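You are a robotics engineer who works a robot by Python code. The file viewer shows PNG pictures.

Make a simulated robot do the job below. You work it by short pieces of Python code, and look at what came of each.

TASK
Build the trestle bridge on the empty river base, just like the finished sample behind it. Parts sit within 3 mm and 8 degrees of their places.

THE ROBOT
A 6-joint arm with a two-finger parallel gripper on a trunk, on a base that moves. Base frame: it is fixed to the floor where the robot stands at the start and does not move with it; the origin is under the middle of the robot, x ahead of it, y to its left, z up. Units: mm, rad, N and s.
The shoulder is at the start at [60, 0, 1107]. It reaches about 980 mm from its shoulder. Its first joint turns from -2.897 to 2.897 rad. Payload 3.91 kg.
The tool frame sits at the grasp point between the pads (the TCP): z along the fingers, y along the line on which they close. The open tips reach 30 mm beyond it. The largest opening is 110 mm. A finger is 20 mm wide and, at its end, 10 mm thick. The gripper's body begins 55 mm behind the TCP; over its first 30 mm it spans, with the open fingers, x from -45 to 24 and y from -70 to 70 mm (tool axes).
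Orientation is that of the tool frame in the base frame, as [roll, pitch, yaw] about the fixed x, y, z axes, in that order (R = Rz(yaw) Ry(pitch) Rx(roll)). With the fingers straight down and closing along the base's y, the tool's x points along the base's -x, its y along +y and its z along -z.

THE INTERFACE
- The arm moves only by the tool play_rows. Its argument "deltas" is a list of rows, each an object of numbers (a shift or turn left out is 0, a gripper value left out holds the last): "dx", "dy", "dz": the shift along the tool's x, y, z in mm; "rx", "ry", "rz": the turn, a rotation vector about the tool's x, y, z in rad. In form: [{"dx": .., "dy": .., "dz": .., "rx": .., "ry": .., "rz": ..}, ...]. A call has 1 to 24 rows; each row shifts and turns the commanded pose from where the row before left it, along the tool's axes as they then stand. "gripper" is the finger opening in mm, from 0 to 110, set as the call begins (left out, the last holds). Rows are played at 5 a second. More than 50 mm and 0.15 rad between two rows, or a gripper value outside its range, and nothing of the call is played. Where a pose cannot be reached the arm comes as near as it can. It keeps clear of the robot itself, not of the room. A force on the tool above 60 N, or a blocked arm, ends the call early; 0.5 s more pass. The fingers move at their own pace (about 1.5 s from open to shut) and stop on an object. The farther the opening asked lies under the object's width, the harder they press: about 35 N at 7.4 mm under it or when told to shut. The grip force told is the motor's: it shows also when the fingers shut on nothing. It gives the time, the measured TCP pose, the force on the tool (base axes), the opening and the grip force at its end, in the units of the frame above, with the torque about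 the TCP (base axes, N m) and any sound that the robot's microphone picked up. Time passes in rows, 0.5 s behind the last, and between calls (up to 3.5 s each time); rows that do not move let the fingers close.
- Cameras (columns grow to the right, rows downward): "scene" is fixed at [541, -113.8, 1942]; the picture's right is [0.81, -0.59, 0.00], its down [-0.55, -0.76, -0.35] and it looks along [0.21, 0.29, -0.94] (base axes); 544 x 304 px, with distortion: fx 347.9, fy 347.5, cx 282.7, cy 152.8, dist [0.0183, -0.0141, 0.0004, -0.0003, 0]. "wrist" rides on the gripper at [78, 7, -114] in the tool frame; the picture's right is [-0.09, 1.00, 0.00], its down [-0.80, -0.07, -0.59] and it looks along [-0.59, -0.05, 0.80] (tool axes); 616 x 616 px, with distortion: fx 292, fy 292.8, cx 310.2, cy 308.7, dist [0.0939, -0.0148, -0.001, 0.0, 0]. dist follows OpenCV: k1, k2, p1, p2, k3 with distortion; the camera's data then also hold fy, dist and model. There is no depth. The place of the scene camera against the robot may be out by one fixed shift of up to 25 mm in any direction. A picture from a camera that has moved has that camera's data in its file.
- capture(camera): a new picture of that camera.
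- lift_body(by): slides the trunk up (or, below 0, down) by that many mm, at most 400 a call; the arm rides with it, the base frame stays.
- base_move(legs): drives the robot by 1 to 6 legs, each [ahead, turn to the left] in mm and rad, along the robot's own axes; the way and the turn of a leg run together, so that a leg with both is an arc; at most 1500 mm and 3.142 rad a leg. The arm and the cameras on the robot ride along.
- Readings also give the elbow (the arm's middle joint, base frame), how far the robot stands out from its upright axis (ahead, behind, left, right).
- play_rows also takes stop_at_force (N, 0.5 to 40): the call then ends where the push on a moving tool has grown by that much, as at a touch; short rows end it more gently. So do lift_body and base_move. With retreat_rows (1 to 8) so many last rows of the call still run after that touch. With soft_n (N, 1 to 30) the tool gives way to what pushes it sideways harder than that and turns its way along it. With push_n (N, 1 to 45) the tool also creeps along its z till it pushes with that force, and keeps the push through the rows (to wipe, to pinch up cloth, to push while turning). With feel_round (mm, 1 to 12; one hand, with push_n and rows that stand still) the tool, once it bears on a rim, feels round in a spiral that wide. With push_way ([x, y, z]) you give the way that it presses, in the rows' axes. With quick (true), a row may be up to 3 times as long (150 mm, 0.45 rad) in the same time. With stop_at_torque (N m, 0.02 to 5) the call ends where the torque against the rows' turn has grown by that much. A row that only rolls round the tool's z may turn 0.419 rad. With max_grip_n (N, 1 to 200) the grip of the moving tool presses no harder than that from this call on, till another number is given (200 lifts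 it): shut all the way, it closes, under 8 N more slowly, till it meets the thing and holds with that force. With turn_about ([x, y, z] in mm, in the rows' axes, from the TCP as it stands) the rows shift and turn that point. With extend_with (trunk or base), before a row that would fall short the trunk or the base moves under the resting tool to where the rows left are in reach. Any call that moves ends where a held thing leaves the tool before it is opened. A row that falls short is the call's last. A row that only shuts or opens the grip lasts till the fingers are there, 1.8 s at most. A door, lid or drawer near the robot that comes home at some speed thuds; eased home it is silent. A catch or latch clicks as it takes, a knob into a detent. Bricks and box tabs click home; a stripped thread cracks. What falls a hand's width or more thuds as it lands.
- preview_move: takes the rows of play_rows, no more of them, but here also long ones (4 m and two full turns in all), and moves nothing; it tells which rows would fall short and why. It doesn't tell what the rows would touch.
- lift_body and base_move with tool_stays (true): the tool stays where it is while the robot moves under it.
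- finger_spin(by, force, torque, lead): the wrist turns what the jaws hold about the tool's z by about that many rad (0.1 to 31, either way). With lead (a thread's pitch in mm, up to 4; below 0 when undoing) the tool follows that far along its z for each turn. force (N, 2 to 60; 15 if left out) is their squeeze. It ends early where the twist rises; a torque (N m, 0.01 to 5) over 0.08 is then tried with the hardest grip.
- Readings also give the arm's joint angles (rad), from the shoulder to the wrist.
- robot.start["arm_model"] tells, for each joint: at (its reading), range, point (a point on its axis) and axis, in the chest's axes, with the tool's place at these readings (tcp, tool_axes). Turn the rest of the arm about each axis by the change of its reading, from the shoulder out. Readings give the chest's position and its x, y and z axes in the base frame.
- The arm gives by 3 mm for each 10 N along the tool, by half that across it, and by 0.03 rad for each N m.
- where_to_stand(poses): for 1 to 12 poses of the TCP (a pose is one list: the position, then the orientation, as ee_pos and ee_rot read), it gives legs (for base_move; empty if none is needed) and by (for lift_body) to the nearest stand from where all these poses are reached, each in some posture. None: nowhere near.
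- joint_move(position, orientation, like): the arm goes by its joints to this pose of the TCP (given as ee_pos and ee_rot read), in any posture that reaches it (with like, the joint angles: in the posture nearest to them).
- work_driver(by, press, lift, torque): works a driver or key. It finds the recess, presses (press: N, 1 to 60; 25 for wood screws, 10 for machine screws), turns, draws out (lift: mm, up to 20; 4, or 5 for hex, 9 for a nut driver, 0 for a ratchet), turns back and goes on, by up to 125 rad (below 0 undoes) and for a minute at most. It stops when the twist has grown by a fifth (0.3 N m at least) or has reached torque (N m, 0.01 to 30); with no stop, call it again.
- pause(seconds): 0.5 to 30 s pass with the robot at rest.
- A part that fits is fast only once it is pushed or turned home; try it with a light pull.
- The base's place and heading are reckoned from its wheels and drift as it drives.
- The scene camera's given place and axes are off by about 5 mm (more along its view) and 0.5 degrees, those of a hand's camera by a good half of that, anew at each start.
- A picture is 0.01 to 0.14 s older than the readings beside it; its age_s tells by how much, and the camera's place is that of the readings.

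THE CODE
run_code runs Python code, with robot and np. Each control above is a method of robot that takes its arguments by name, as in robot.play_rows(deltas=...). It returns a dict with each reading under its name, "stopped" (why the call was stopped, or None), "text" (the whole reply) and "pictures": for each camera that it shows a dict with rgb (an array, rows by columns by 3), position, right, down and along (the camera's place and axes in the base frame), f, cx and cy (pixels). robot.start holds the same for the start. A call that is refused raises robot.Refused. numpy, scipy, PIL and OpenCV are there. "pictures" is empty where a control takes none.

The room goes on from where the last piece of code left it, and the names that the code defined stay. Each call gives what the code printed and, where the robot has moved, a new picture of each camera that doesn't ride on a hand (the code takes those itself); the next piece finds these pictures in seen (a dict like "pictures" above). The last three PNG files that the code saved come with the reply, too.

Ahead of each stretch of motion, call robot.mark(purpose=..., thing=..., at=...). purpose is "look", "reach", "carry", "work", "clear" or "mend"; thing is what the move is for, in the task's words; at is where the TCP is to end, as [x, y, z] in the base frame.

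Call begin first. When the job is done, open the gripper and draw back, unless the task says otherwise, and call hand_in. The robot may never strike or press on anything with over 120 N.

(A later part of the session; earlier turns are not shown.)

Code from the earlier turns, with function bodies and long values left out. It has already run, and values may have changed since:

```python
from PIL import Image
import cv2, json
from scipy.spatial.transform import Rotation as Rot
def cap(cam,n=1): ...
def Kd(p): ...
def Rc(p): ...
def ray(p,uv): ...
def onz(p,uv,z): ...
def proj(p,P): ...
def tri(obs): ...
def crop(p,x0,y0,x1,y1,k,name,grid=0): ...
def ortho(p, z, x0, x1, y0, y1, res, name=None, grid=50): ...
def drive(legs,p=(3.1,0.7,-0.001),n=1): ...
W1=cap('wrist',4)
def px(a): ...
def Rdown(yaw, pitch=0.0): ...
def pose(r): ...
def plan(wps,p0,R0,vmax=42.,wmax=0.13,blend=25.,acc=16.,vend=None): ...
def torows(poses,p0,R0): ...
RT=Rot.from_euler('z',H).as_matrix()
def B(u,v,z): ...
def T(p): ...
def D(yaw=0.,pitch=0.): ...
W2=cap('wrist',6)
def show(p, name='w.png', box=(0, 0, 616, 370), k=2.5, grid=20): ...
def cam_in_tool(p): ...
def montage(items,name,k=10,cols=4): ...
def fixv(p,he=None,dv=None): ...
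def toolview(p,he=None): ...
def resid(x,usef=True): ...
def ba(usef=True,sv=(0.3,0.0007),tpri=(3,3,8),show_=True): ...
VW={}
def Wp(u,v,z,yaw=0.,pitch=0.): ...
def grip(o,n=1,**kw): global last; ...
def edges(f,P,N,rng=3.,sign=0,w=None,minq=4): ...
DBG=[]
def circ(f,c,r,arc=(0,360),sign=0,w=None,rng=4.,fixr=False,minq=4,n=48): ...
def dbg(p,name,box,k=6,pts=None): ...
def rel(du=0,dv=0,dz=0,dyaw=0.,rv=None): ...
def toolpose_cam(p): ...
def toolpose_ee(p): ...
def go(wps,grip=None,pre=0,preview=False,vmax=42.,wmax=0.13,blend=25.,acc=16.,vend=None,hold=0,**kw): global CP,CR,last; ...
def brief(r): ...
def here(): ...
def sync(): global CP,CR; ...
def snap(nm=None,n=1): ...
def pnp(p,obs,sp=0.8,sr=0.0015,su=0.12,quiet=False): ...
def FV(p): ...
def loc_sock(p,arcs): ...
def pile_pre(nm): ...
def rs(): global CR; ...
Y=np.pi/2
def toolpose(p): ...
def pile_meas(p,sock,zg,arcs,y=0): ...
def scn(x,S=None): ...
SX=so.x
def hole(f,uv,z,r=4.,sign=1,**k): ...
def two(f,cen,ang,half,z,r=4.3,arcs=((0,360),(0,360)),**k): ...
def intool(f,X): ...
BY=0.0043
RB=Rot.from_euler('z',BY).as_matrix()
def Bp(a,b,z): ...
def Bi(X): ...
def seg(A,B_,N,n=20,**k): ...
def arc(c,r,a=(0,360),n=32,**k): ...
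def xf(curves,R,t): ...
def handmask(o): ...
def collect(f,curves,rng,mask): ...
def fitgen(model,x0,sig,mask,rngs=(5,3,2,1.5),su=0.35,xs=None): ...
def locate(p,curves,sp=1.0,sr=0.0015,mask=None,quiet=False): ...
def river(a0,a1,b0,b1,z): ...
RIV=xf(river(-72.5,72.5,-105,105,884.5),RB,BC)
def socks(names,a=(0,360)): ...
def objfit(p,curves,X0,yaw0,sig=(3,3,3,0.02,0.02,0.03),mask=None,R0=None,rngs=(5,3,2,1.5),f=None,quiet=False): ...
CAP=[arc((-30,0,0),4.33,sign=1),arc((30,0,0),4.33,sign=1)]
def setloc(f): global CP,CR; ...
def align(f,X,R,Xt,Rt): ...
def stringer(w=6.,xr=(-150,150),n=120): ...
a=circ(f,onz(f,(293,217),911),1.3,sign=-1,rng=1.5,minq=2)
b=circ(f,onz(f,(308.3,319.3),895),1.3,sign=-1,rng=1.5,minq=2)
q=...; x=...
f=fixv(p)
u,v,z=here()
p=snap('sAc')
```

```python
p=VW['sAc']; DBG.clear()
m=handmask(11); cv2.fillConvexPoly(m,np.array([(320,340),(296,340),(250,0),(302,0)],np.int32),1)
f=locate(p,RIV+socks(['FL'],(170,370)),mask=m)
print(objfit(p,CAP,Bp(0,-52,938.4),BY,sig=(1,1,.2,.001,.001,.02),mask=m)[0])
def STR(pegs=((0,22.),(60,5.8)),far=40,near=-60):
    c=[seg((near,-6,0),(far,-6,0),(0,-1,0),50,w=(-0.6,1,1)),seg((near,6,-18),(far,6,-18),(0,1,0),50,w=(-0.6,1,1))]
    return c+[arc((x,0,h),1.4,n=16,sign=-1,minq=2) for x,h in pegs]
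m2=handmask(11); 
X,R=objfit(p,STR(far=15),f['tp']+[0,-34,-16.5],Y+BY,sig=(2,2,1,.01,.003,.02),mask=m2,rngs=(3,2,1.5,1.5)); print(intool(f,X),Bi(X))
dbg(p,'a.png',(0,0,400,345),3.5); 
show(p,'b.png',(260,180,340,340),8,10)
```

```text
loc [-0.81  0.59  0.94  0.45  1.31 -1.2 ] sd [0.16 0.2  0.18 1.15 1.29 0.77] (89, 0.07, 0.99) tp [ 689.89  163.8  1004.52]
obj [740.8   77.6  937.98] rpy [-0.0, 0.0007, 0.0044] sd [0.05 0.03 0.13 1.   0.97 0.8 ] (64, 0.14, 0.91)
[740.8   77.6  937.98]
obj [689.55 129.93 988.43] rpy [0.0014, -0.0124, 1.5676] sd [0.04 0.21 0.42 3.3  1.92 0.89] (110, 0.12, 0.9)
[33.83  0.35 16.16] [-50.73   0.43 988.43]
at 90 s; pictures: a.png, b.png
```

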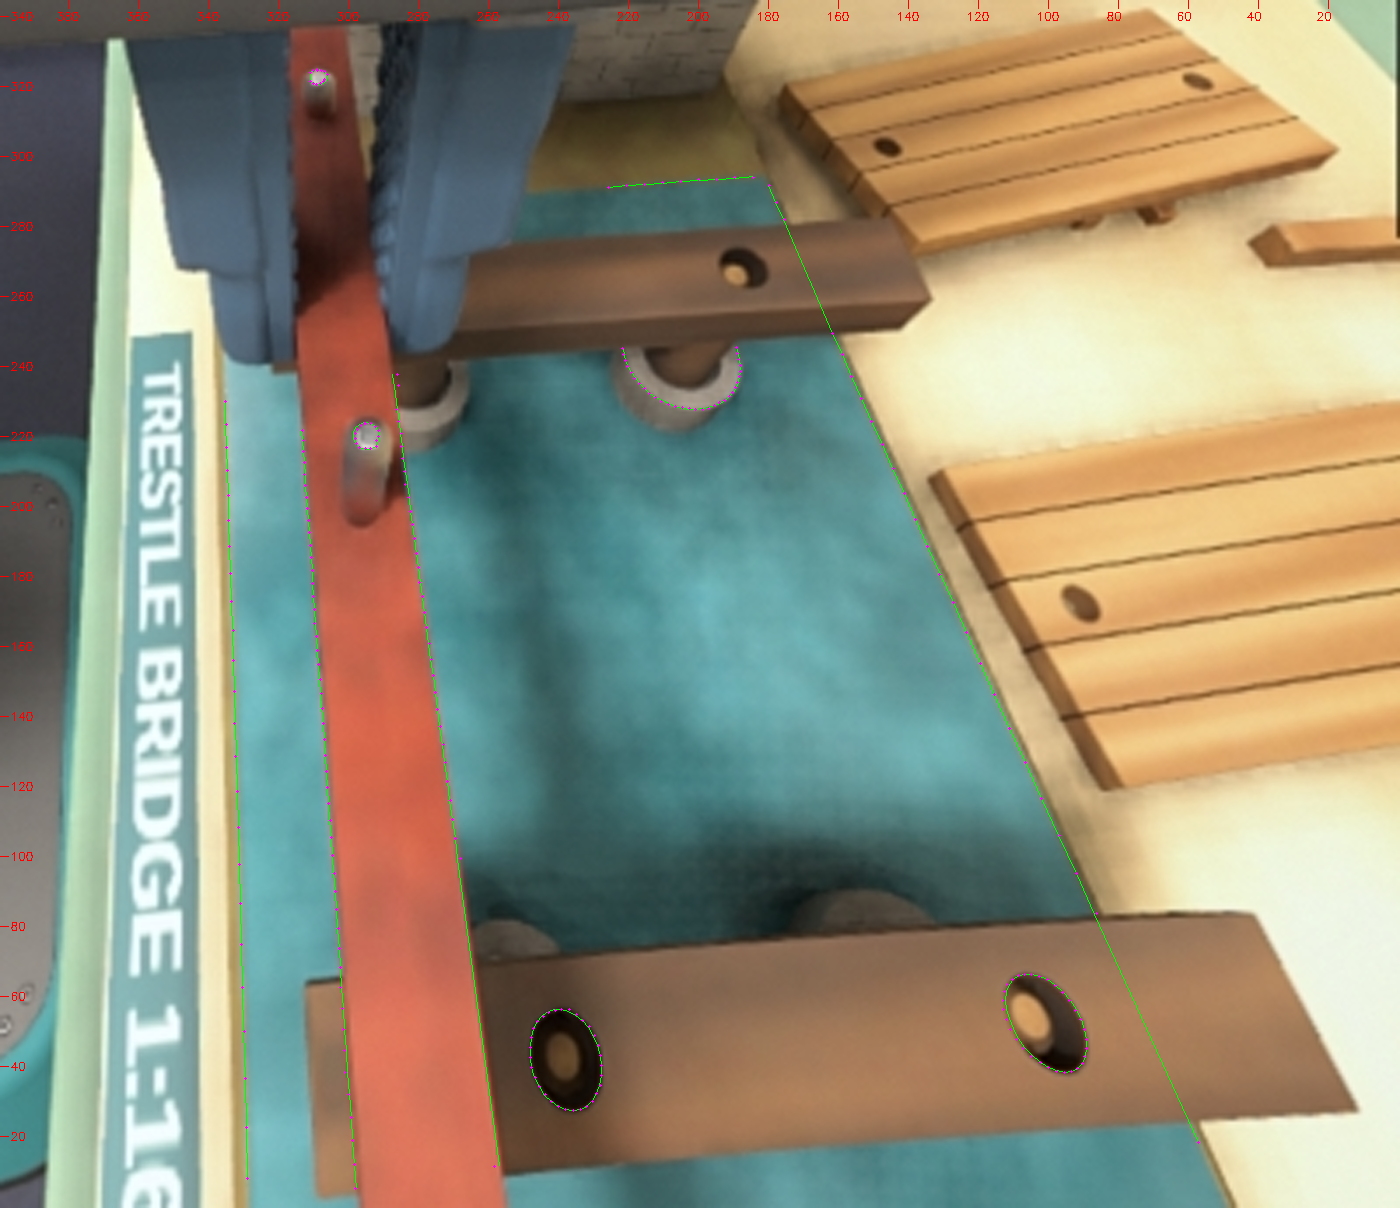

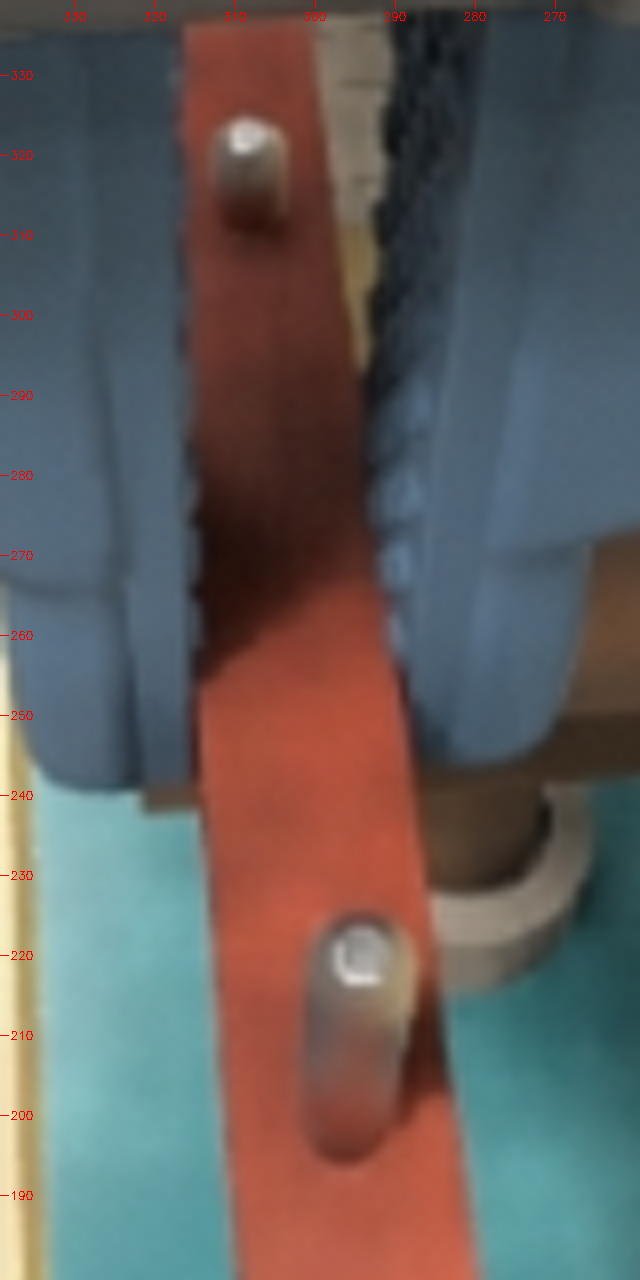

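```python
for vn in ('sAa','sAb','sAc'):
    g=toolview(VW[vn]); Rt=np.diag([-1.,1,-1])
    cs=STR(far=15)
    X_,R_=objfit(VW[vn],cs,[34,0,16.5],0,sig=(2,2,1,.003,.02,.02),R0=Rt,mask=handmask(11),rngs=(3,2,1.5,1.5),f=g,quiet=True)
    print(vn,X_,np.round(Rot.from_matrix(Rt.T@R_).as_rotvec(),4).tolist(),proj(g,X_+R_@[0,0,22]),proj(g,X_+R_@[60,0,5.8]))
DBG.clear()
montage([(VW[v],(300,210),25) for v in('sAa','sAb','sAc')]+[(VW[v],(308,312),25) for v in('sAa','sAb','sAc')],'a.png',9,3)
```

```text
sAa [34.49  0.11 17.46] [-0.0009, -0.0121, 0.0033] [293.79 217.05] [308.9  319.73]
sAb [33.76  0.45 16.2 ] [-0.0002, -0.0157, -0.0051] [294.76 220.02] [308.7  322.55]
sAc [33.6   0.28 16.67] [0.0002, -0.0189, -0.0053] [294.36 219.83] [308.37 322.43]
at 90 s; pictures: a.png
```

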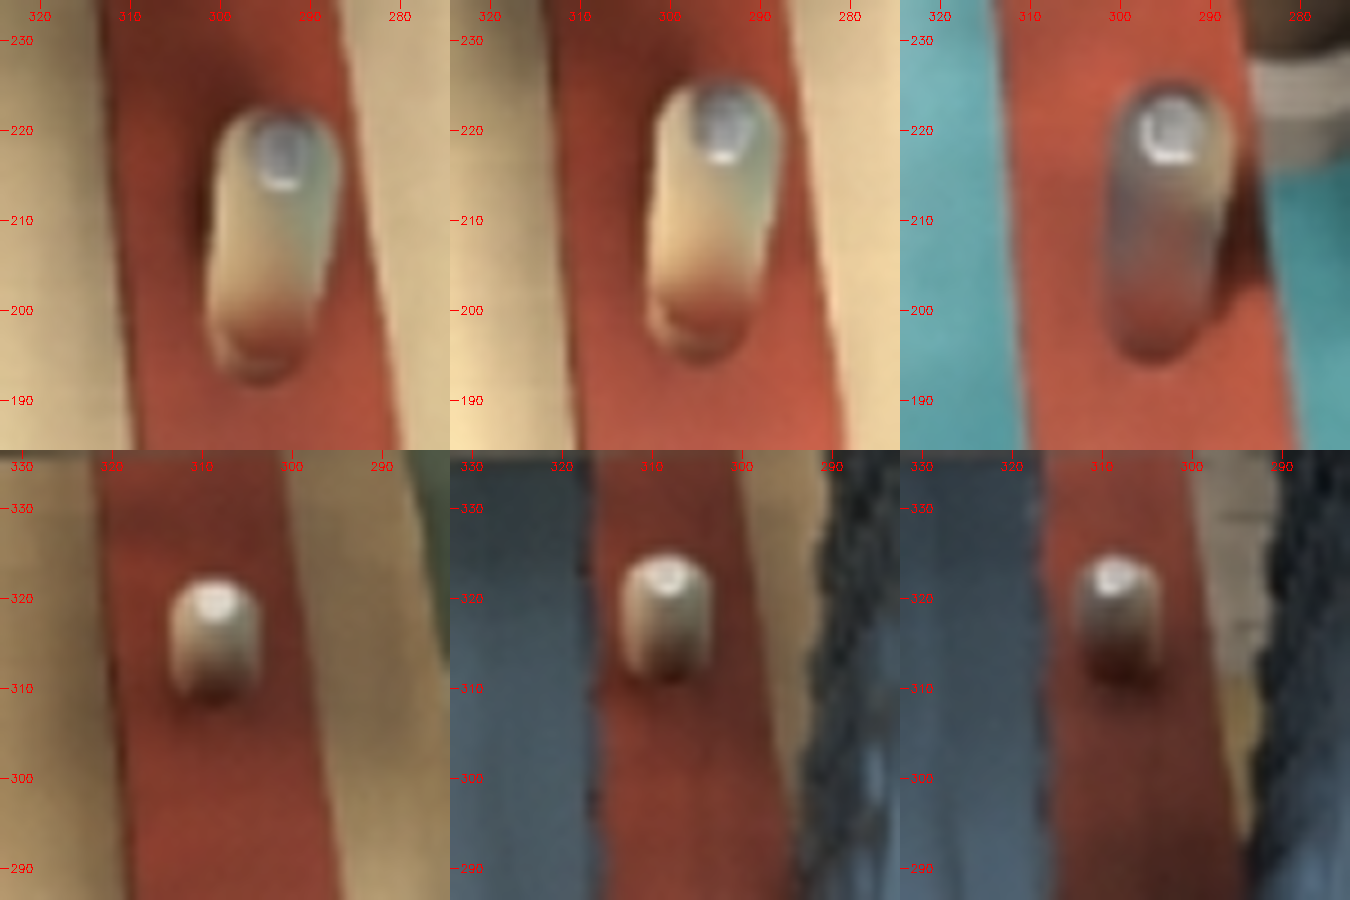

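```python
p=VW['sAc']; f=FV(p)
def held(f,Xt,Rt_): return f['tp']+f['tR']@Xt, f['tR']@Rt_
Rt=np.diag([-1.,1,-1])
HX=np.array([33.9,0.32,16.3]); HR=Rt@Rot.from_rotvec([0,-0.0072,-0.0053]).as_matrix()
def report(f):
    X,R=held(f,HX,HR); e=Rot.from_matrix(RB.T@R).as_euler('xyz'); print('held at',Bi(X),'rpy',np.round(e,4).tolist()); return X,R
X,R=report(f); setloc(f)
RS=RB@Rot.from_euler('z',Y).as_matrix()
w=align(f,X,R,Bp(-45.9,0,985),RS)
go([w],vmax=4,acc=4,wmax=0.01,stop_at_force=5,hold=2)
def sloc(nm):
    p=snap(nm); DBG.clear(); m=handmask(11); cv2.fillConvexPoly(m,np.array([(320,340),(296,340),(250,0),(302,0)],np.int32),1)
    f=locate(p,RIV+socks(['FL'],(190,350))+xf(CAP,RB,Bp(0.5,-52.1,938.1)),mask=m); return p,f
p,f=sloc('sAd'); X,R=report(f); dbg(p,'a.png',(0,0,400,345),3)
```

```text
held at [-50.7    0.37 988.29] rpy [0.0049, -0.0049, 1.5637]
t 91.6 F(T) [ 0.77  0.38 -0.4 ] Tq [-0.02, 0.01, 0.01] open 11.1 grip 25.0 stop 
    ['mean force: [0.16, -0.14, -0.66]']
    T [ 695.2   162.94 1002.8 ] err [ 0.82 -0.6   1.74] [-0.0018, -0.0046, 0.0022]
loc [-0.59  0.16  0.55 -1.64  3.26 -0.08] sd [0.1  0.07 0.1  0.83 0.78 0.49] (144, 0.09, 0.94) tp [ 694.64  163.48 1002.86]
held at [-45.55  -0.1  986.88] rpy [-0.0009, 0.0021, 1.5728]
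at 92 s; pictures: scene, a.png
```

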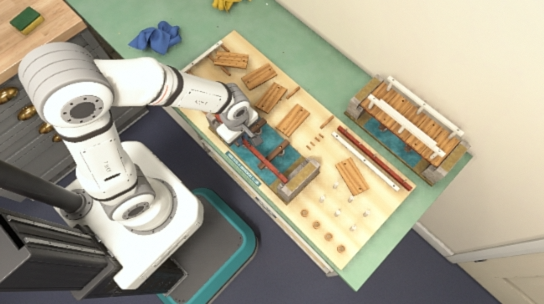

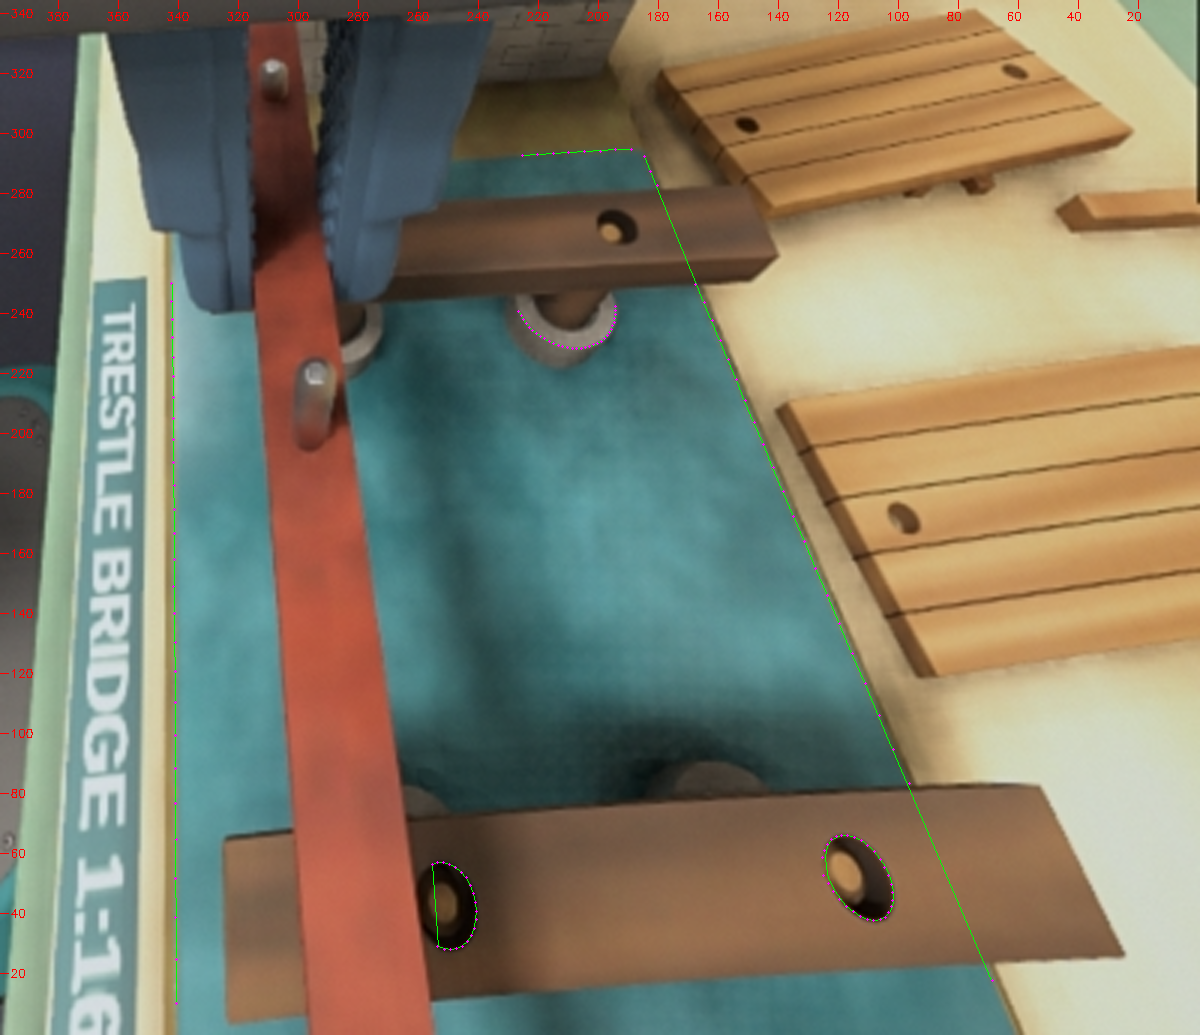

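```python
setloc(f)
w1=rel(-0.3,0.1,-3,-0.0015); w2=(w1[0]+[0,0,-30.5],w1[1])
go([w1,w2],vmax=4,blend=2,acc=4,stop_at_force=7,hold=1)
p,f=sloc('sAe'); X,R=report(f); dbg(p,'a.png',(0,0,400,345),3)
```

```text
t 94.1 F(T) [-0.88 -0.47  1.4 ] Tq [-0.1, 0.02, -0.07] open 11.1 grip 25.5 stop stopped in row 10: the force on the tool changed by as much as was ask
    T [695.51 163.   972.5 ] err [ 1.17 -0.58  0.  ] [0.0014, -0.0028, -0.0003]
loc [-0.63  0.29  1.   -0.79  2.91 -0.18] sd [0.07 0.05 0.08 0.72 0.67 0.47] (151, 0.14, 0.95) tp [694.48 163.64 973.09]
held at [-45.79   0.08 957.06] rpy [0.0004, 0.001, 1.571]
at 94 s; pictures: scene, a.png
```

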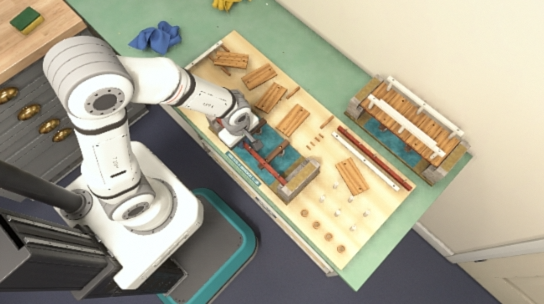

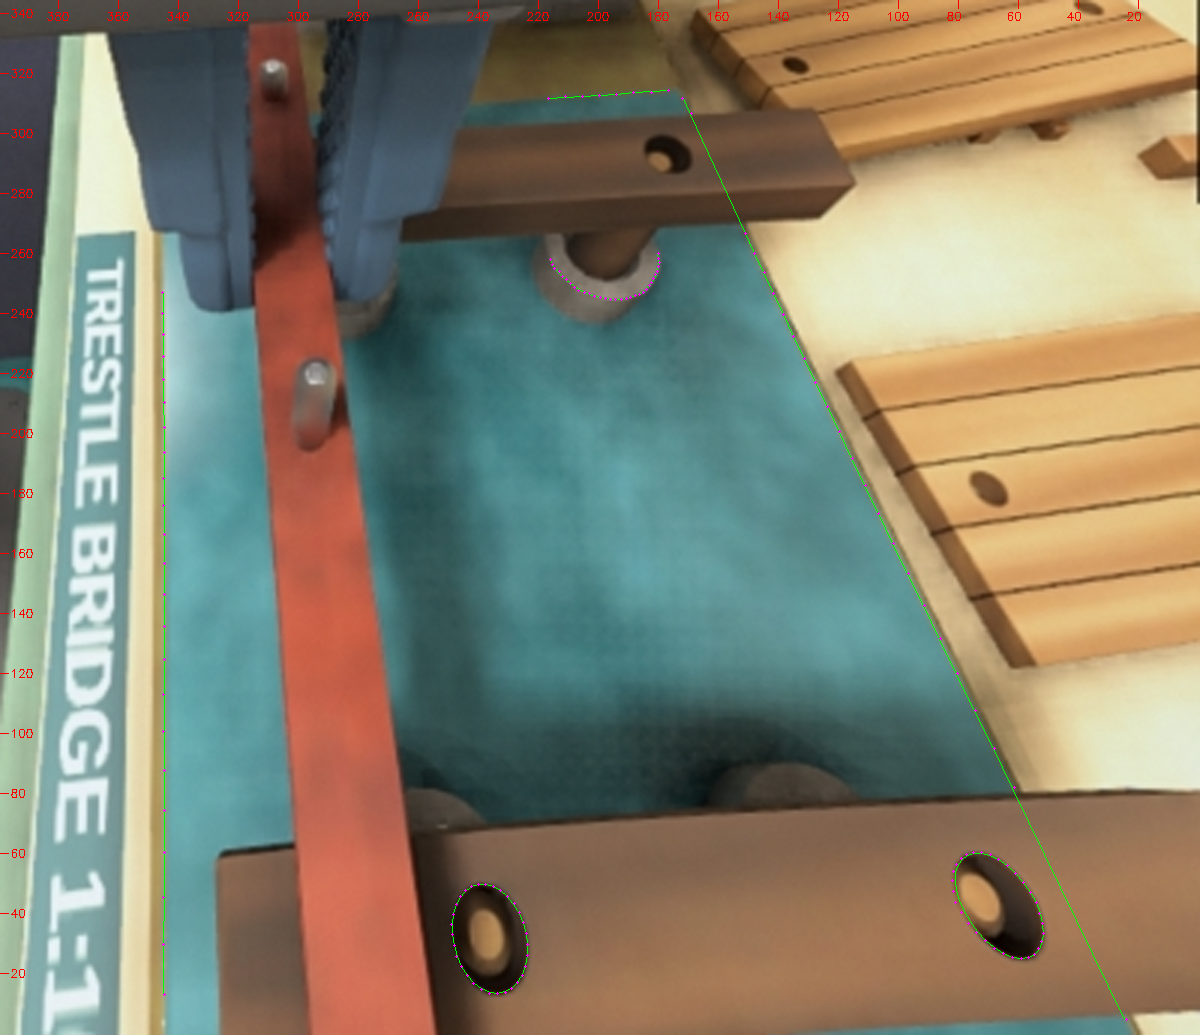

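```python
setloc(f); u,v,z=here()
robot.mark(purpose='reach',thing='second stringer',at=B(967.5,-108,911).tolist())
go([Wp(u,v,1015,Y),Wp(790,70,1025,Y),Wp(950,-90,1000,Y),Wp(967.5,-108,970,Y),Wp(967.5,-108,940,Y)],grip=28,pre=1,blend=18,vend=10,hold=2)
p=snap('sBh'); show(p,'a.png')
```

```text
t 98.3 F(T) [-0.13 -0.18  0.  ] Tq [0.0, -0.01, 0.05] open 28.0 grip 0.1 stop 
    ['mean force: [0.29, 0.14, -0.2]']
    T [ 967.05 -108.    939.7 ] err [-0.45 -0.   -0.3 ] [0.004, -0.0066, 0.0008]
at 98 s; pictures: scene, a.png
```

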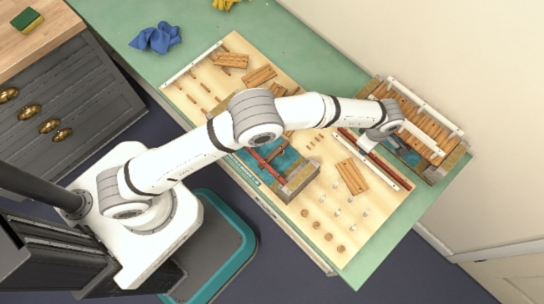

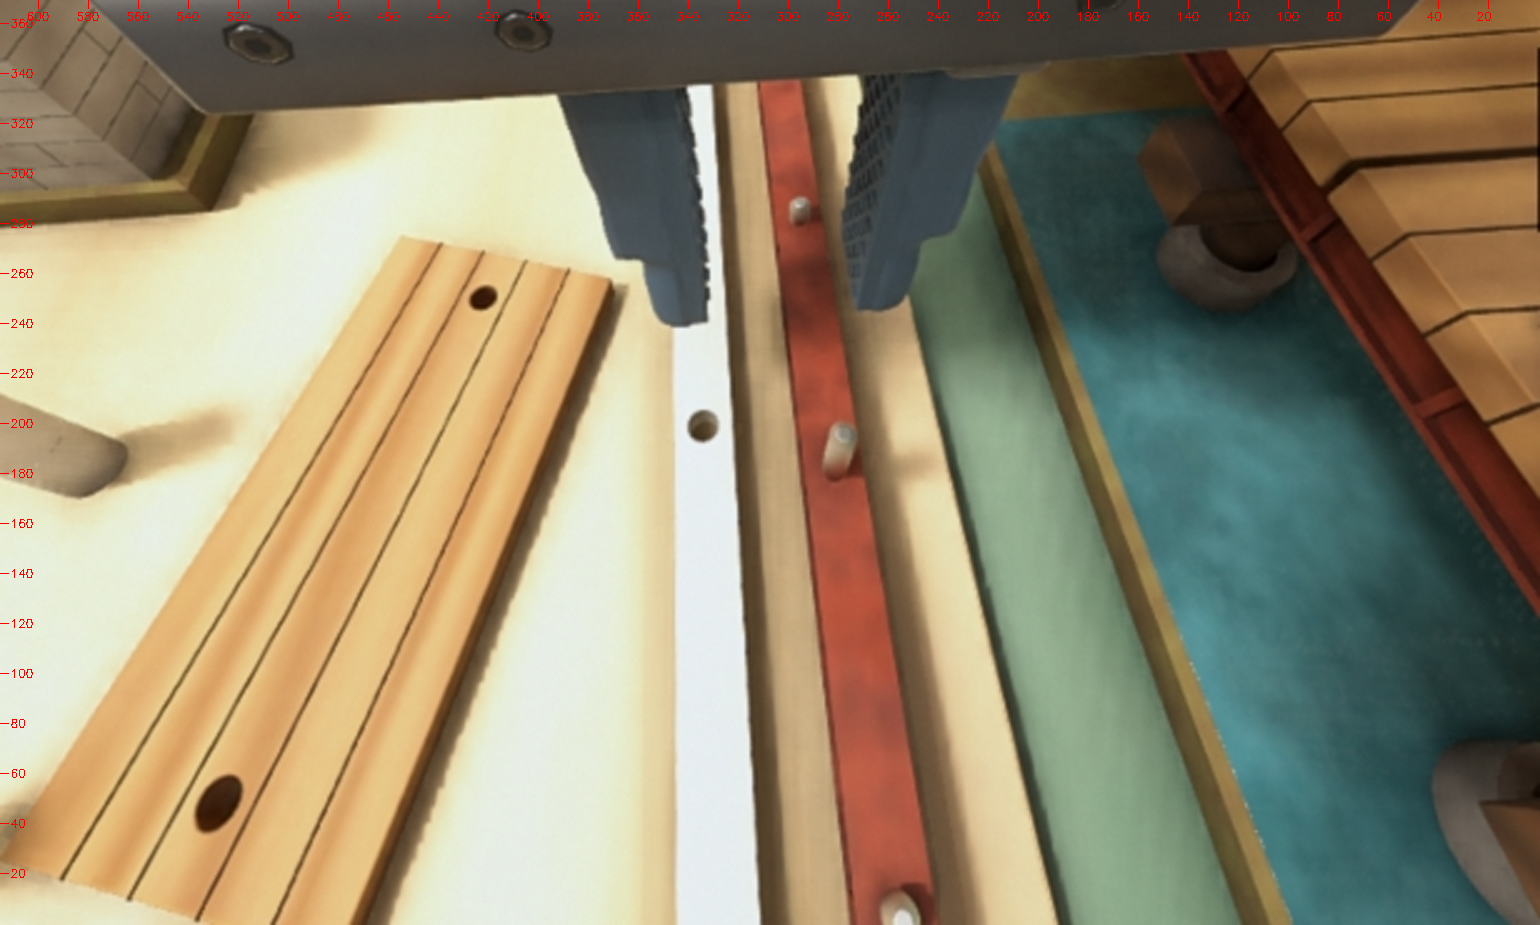

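```python
p=VW['sBh']; f=fixv(p); DBG.clear(); print(f['tp'])
X,R=objfit(p,STR(pegs=((0,22.),(60,5.8),(-60,5.8)),far=100),[975,-140,889],Y,sig=(4,4,2,.003,.003,.02),rngs=(8,5,3,1.5,1.5)); print(intool(f,X))
print('rail hole',hole(f,(334,199),879,3.3))
print('rail edges',onz(f,[(345,100),(316.5,100),(345.5,230),(325,230)],879))
print('sample base edge',onz(f,[(216,310),(150,140),(97,0)],880))
g=fixv(W2)
print('sample base top corners',onz(g,[(540.5,37.5),(80,131)],879))
for z in (955,958,961): print(z,'holes',onz(g,[(368,195),(228.5,215)],z).ravel(),'deck corners',onz(g,[(495,163),(123,219)],z).ravel())
for z in (1003,1007,1011): print(z,'rail holes',onz(g,[(460,243)],z),'rail front',onz(g,[(490,234.5),(132.5,278)],z).ravel())
print('deck edge here',onz(f,[(105,345),(73,305),(40,255),(0,205)],958))
dbg(p,'a.png',(200,0,400,345),4)
```

```text
[ 966.72 -108.22  939.55]
obj [ 975.66 -142.15  890.53] rpy [0.001, -0.0023, 1.5762] sd [0.04 0.07 0.2  2.15 2.28 0.62] (123, 0.24, 0.61)
[34.15 -8.64 48.93]
rail hole [ 948.54 -128.46  879.      3.4     0.02    1.  ]
rail edges [[ 942.37 -171.45  879.  ]
 [ 955.52 -172.62  879.  ]
 [ 942.33 -110.12  879.  ]
 [ 954.63 -111.19  879.  ]]
sample base edge [[1036.29  -58.04  880.  ]
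 [1038.23 -162.67  880.  ]
 [1037.91 -207.5   880.  ]]
sample base top corners [[1030.46   32.05  879.  ]
 [1034.21 -328.15  879.  ]]
955 holes [1063.34  -88.62  955.   1064.49 -208.38  955.  ] deck corners [1051.25   -0.66  955.   1054.34 -296.88  955.  ]
958 holes [1059.45  -89.07  958.   1060.58 -206.59  958.  ] deck corners [1047.59   -2.77  958.   1050.62 -293.43  958.  ]
961 holes [1055.56  -89.53  961.   1056.67 -204.8   961.  ] deck corners [1043.93   -4.87  961.   1046.9  -289.98  961.  ]
1003 rail holes [1072.5   -24.74 1003.  ] rail front [1065.34   -7.28 1003.   1070.   -294.44 1003.  ]
1007 rail holes [1064.77  -27.89 1007.  ] rail front [1057.86  -11.05 1007.   1062.35 -287.96 1007.  ]
1011 rail holes [1057.04  -31.03 1011.  ] rail front [1050.39  -14.82 1011.   1054.71 -281.48 1011.  ]
deck edge here [[1049.64  -99.75  958.  ]
 [1050.82 -120.35  958.  ]
 [1049.6  -140.48  958.  ]
 [1050.36 -156.36  958.  ]]
at 98 s; pictures: a.png
```

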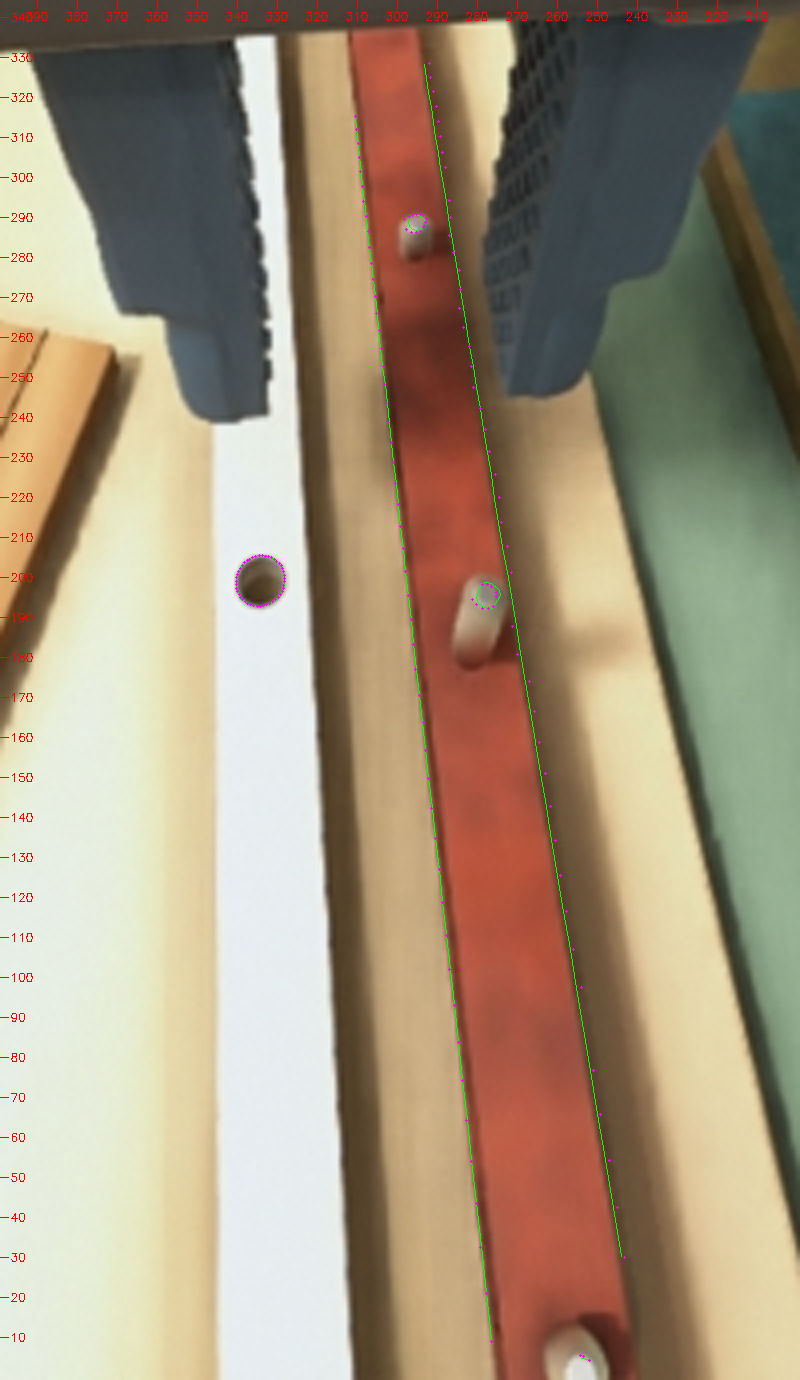

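```python
S=cap('scene',8); SCn=scn(SX,S)
def box_edges(f,x0,x1,y0,y1,z0,z1):
    out=[]
    C=[f['tp']+f['tR']@np.array([x,y,z]) for x in(x0,x1) for y in(y0,y1) for z in(z0,z1)]
    for i in range(8):
        for j in range(i):
            if bin(i^j).count('1')==1: out.append((C[i],C[j]))
    return out
k=12;x0,y0=345,90
im=cv2.resize(S['rgb'][y0:y0+85,x0:x0+90],None,fx=k,fy=k,interpolation=cv2.INTER_CUBIC)
for a,b in box_edges(f,-45,24,-70,70,-85,-55):
    q=(proj(SCn,[a,b])-[x0,y0]+.5)*k; cv2.line(im,tuple(q[0].astype(int)),tuple(q[1].astype(int)),(0,255,0),1)
Image.fromarray(im).save('a.png')
show(VW['sBh'],'b.png',(0,280,616,616),2.4)
tv=toolview(W1)
for uv in [(535,324),(603,395),(58,354),(0,428),(592,404),(5,440)]:
    v=ray(tv,uv)[0]; o=tv['position']; print(uv,[o+v*(x-o[0])/v[0] for x in(18,24)])
```

```text
(535, 324) [array([ 18.  ,  61.06, -51.35]), array([ 24.  ,  55.19, -58.04])]
(603, 395) [array([ 18.  ,  60.38, -72.36]), array([ 24.  ,  54.58, -76.67])]
(58, 354) [array([ 18.  , -63.23, -51.06]), array([ 24.  , -55.04, -57.79])]
(0, 428) [array([ 18.  , -59.64, -72.48]), array([ 24.  , -51.85, -76.78])]
(592, 404) [array([ 18.  ,  57.21, -74.24]), array([ 24.  ,  51.77, -78.34])]
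(5, 440) [array([ 18.  , -56.23, -75.32]), array([ 24.  , -48.83, -79.3 ])]
at 98 s; pictures: a.png, b.png
```

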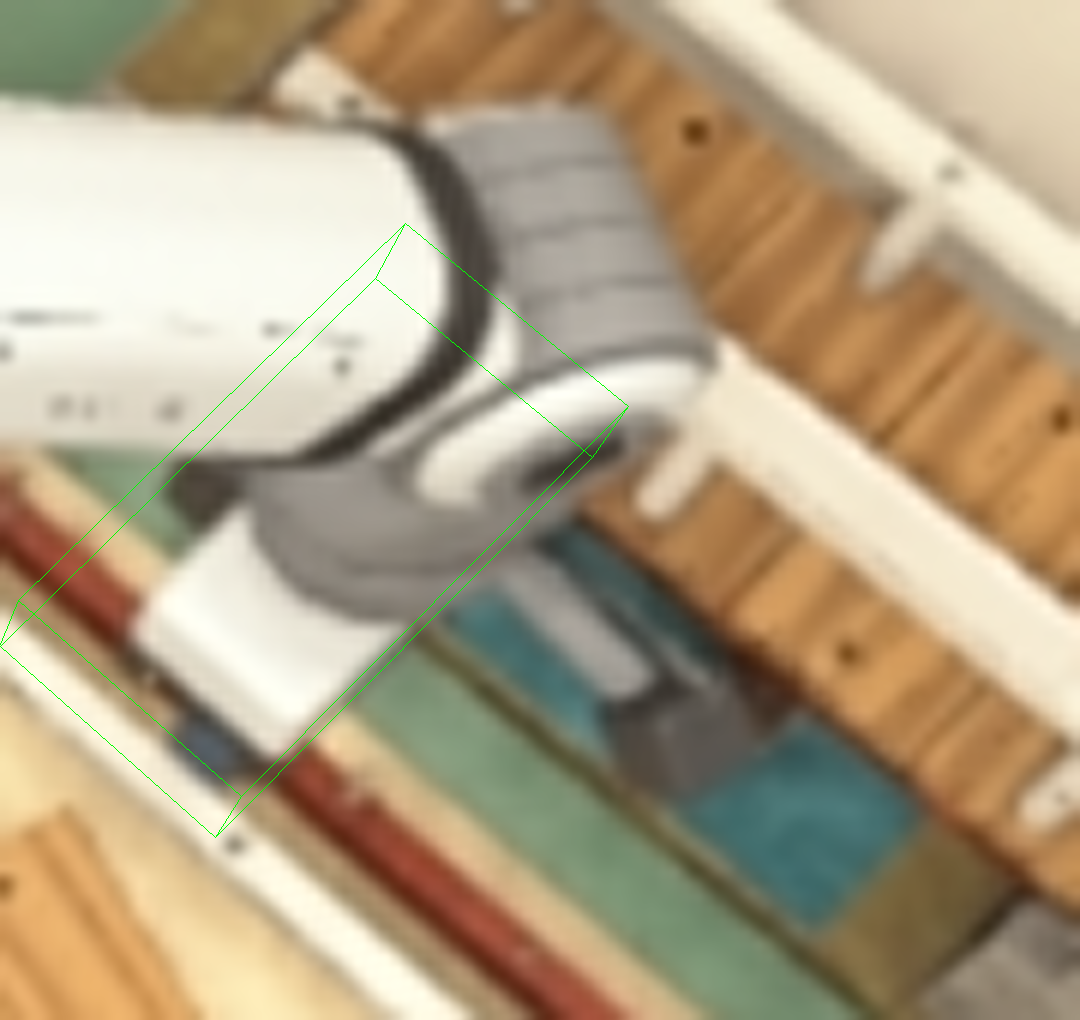

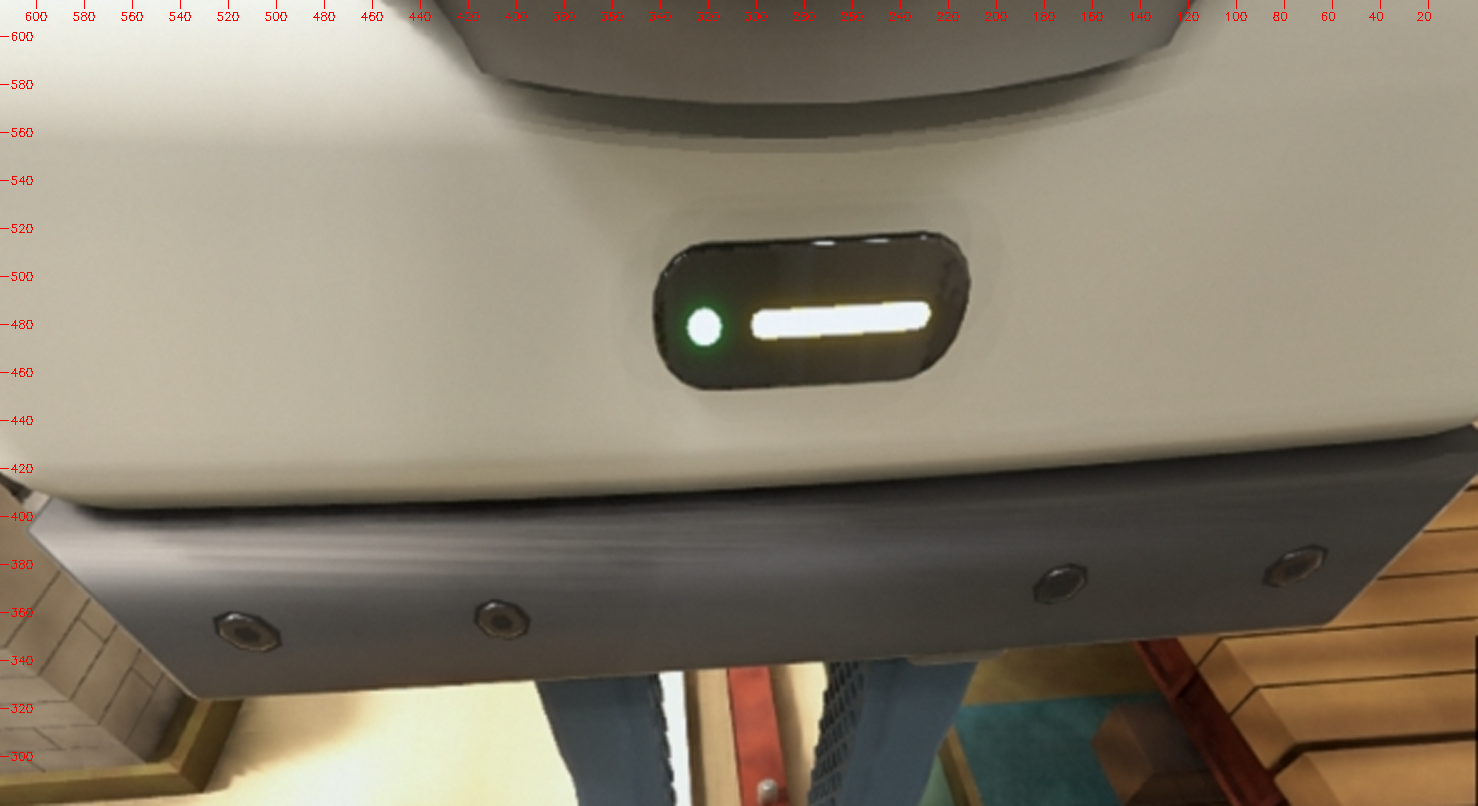

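```python
p=VW['sBh']; f=fixv(p); DBG.clear()
for z in (877,878,879,880):
    a=hole(f,(422,250),z,3.3); b=hole(f,(528,47.5),z,3.3); print(a,b,np.linalg.norm(a[:2]-b[:2]))
print(onz(f,[(454.5,274.5),(370.7,257.5),(616,26)],878))
f4=FV('sAc')
for z in (877,878,879): print(hole(f4,(90.5,172),z,3.3))
f4=FV('p4c')
for z in (877,878,879):
    a=hole(f4,(142,301.7),z,3.3); b=hole(f4,(26.5,318),z,3.3); print(a,b,np.linalg.norm(a[:2]-b[:2]))
print(onz(f4,[(173.5,327),(138.5,266.5),(39,346)],878))
DBG.clear()
def STR(pegs=((0,22.),(60,5.8)),far=40,near=-60):
    c=[seg((near,-6,0),(far,-6,0),(0,-1,0),50,w=(-1,1.5,0.5),minq=3),seg((near,6,-18),(far,6,-18),(0,1,0),50,w=(-0.6,1,1))]
    return c+[arc((x,0,h),1.4,n=16,sign=-1,minq=2) for x,h in pegs]
X,R=objfit(p,STR(pegs=((0,22.),(60,5.8),(-60,5.8)),far=100),[975.6,-142,890],Y,sig=(4,4,2,.003,.003,.02),rngs=(3,2,1.5,1.5)); print(intool(f,X)); DBG.clear()
```

```text
[894.32 -91.6  877.     3.25   0.02   1.  ] [ 866.02 -179.67  877.      3.39    0.02    1.  ] 92.50342666580342
[894.69 -92.11 878.     3.23   0.02   1.  ] [ 866.55 -179.67  878.      3.37    0.02    1.  ] 91.96779571629277
[895.05 -92.62 879.     3.21   0.02   1.  ] [ 867.07 -179.67  879.      3.35    0.02    1.  ] 91.43216486922678
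[895.41 -93.13 880.     3.19   0.02   1.  ] [ 867.6  -179.67  880.      3.33    0.02    1.  ] 90.8965340872871
[[ 871.37  -72.57  878.  ]
 [ 926.27  -90.04  878.  ]
 [ 835.35 -181.96  878.  ]]
[842.14 132.73 877.     3.33   0.05   1.  ]
[841.46 132.56 878.     3.31   0.05   1.  ]
[840.79 132.39 879.     3.3    0.05   1.  ]
[842.32 133.38 877.     3.28   0.04   1.  ] [934.48 141.83 877.     3.19   0.03   1.  ] 92.54807983358805
[841.58 132.74 878.     3.27   0.04   1.  ] [933.26 141.14 878.     3.17   0.03   1.  ] 92.07044782942712
[840.84 132.09 879.     3.25   0.04   1.  ] [932.05 140.45 879.     3.16   0.03   1.  ] 91.59281476148192
[[827.13 160.07 878.  ]
 [830.91 102.57 878.  ]
 [942.54 170.54 878.  ]]
obj [ 975.64 -142.05  890.34] rpy [-0.001, -0.0025, 1.5762] sd [0.04 0.05 0.16 2.05 2.   0.56] (131, 0.2, 0.72)
[34.06 -8.61 49.12]
at 98 s; pictures: none, as the robot has not moved
```

```python
setloc(f)
go([Wp(975.5,-118,925,Y+0.005),Wp(975.5,-118,910,Y+0.005)],grip=21,vmax=8,blend=5,acc=5,vend=3,hold=2)
p=snap('sBa'); f=fixv(p); DBG.clear()
X,R=objfit(p,STR(pegs=((0,22.),(60,5.8),(-60,5.8)),far=100),[975.6,-142,889.5],Y+0.005,sig=(4,4,2,.003,.003,.02),rngs=(6,3,2,1.5,1.5)); print(intool(f,X)); dbg(p,'a.png',(200,0,400,345),4)
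```

```text
t 100.0 F(T) [0.02 0.1  0.6 ] Tq [-0.01, 0.01, 0.0] open 20.8 grip 0.1 stop 
    ['mean force: [0.14, -0.16, -0.08]']
    T [ 975.44 -118.25  910.7 ] err [-0.06 -0.25  0.7 ] [-0.003, 0.0016, -0.0042]
obj [ 975.74 -142.37  890.89] rpy [0.004, -0.0001, 1.5744] sd [0.03 0.05 0.16 2.32 1.9  0.64] (110, 0.27, 0.71)
[23.55 -0.06 19.43]
at 100 s; pictures: scene, a.png
```

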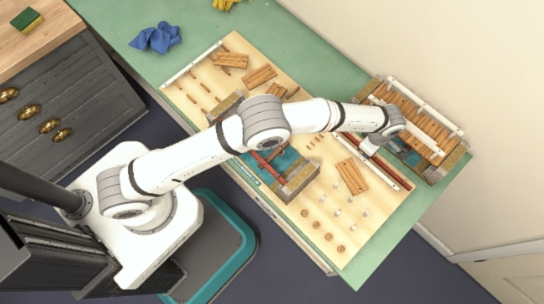

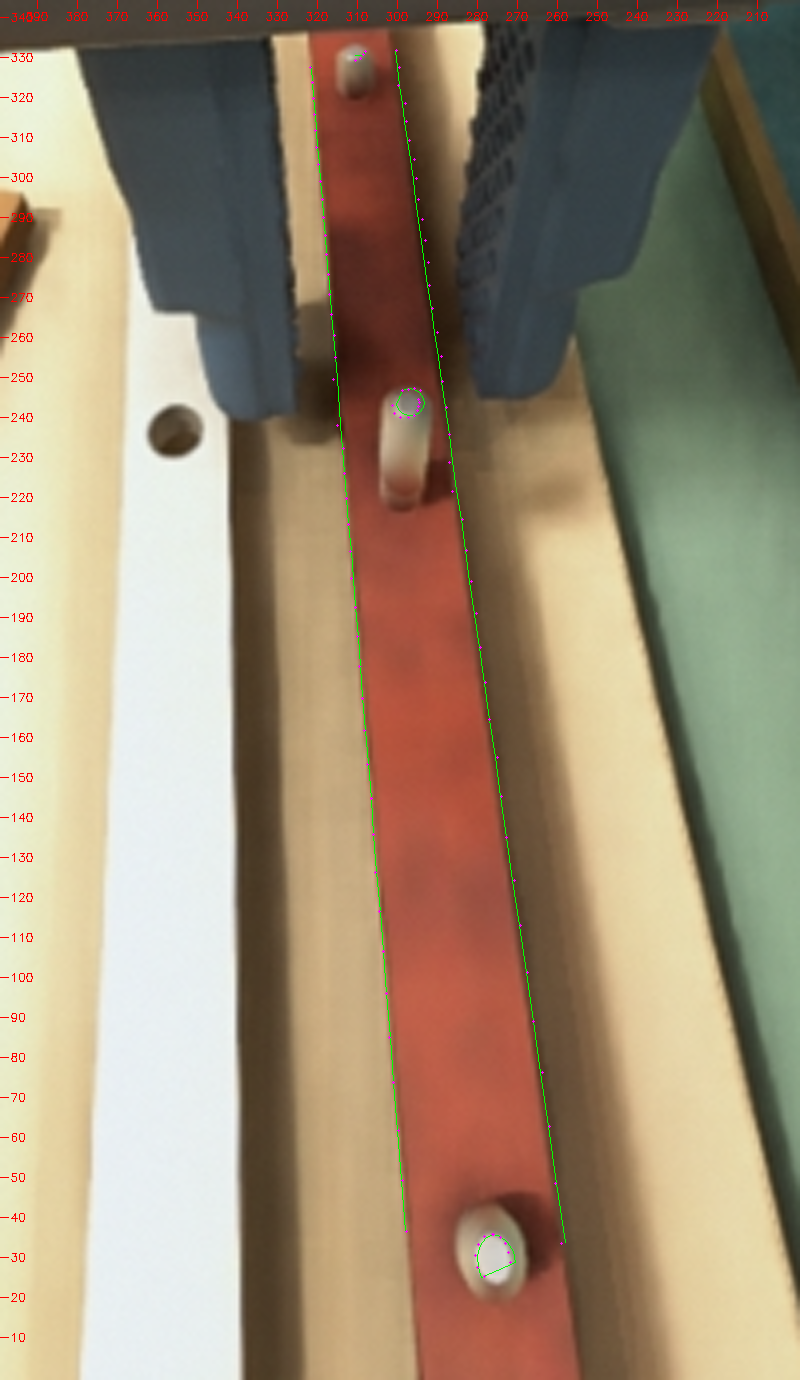

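```python
setloc(f); grip(2,2)
p=snap('sBb'); fb=fixv(p)
u,v,z=here()
robot.mark(purpose='carry',thing='second stringer into the far slots',at=B(786.2,153.6,977).tolist())
go([Wp(u,v,950,Y),Wp(930,-70,1030,Y),Wp(805,130,1035,Y+BY),Wp(786.2,153.6,1030,Y+BY),Wp(786.2,153.6,1009,Y+BY)],blend=18,vend=7,hold=2)
p=snap('sBc'); show(p,'b.png')
```

```text
t 101.0 F(T) [-0.26 -0.36  0.6 ] Tq [-0.1, -0.01, -0.07] open 11.1 grip 35.3 stop 
    ['mean force: [-0.01, -0.14, 0.13]']
t 104.6 F(T) [-0.57  0.9   0.2 ] Tq [0.04, 0.03, 0.0] open 11.1 grip 34.9 stop 
    ['mean force: [-0.16, -0.17, -0.56]']
    T [ 786.22  154.62 1010.2 ] err [0.02 1.02 1.2 ] [-0.002, 0.0016, -0.0035]
at 105 s; pictures: scene, b.png
```

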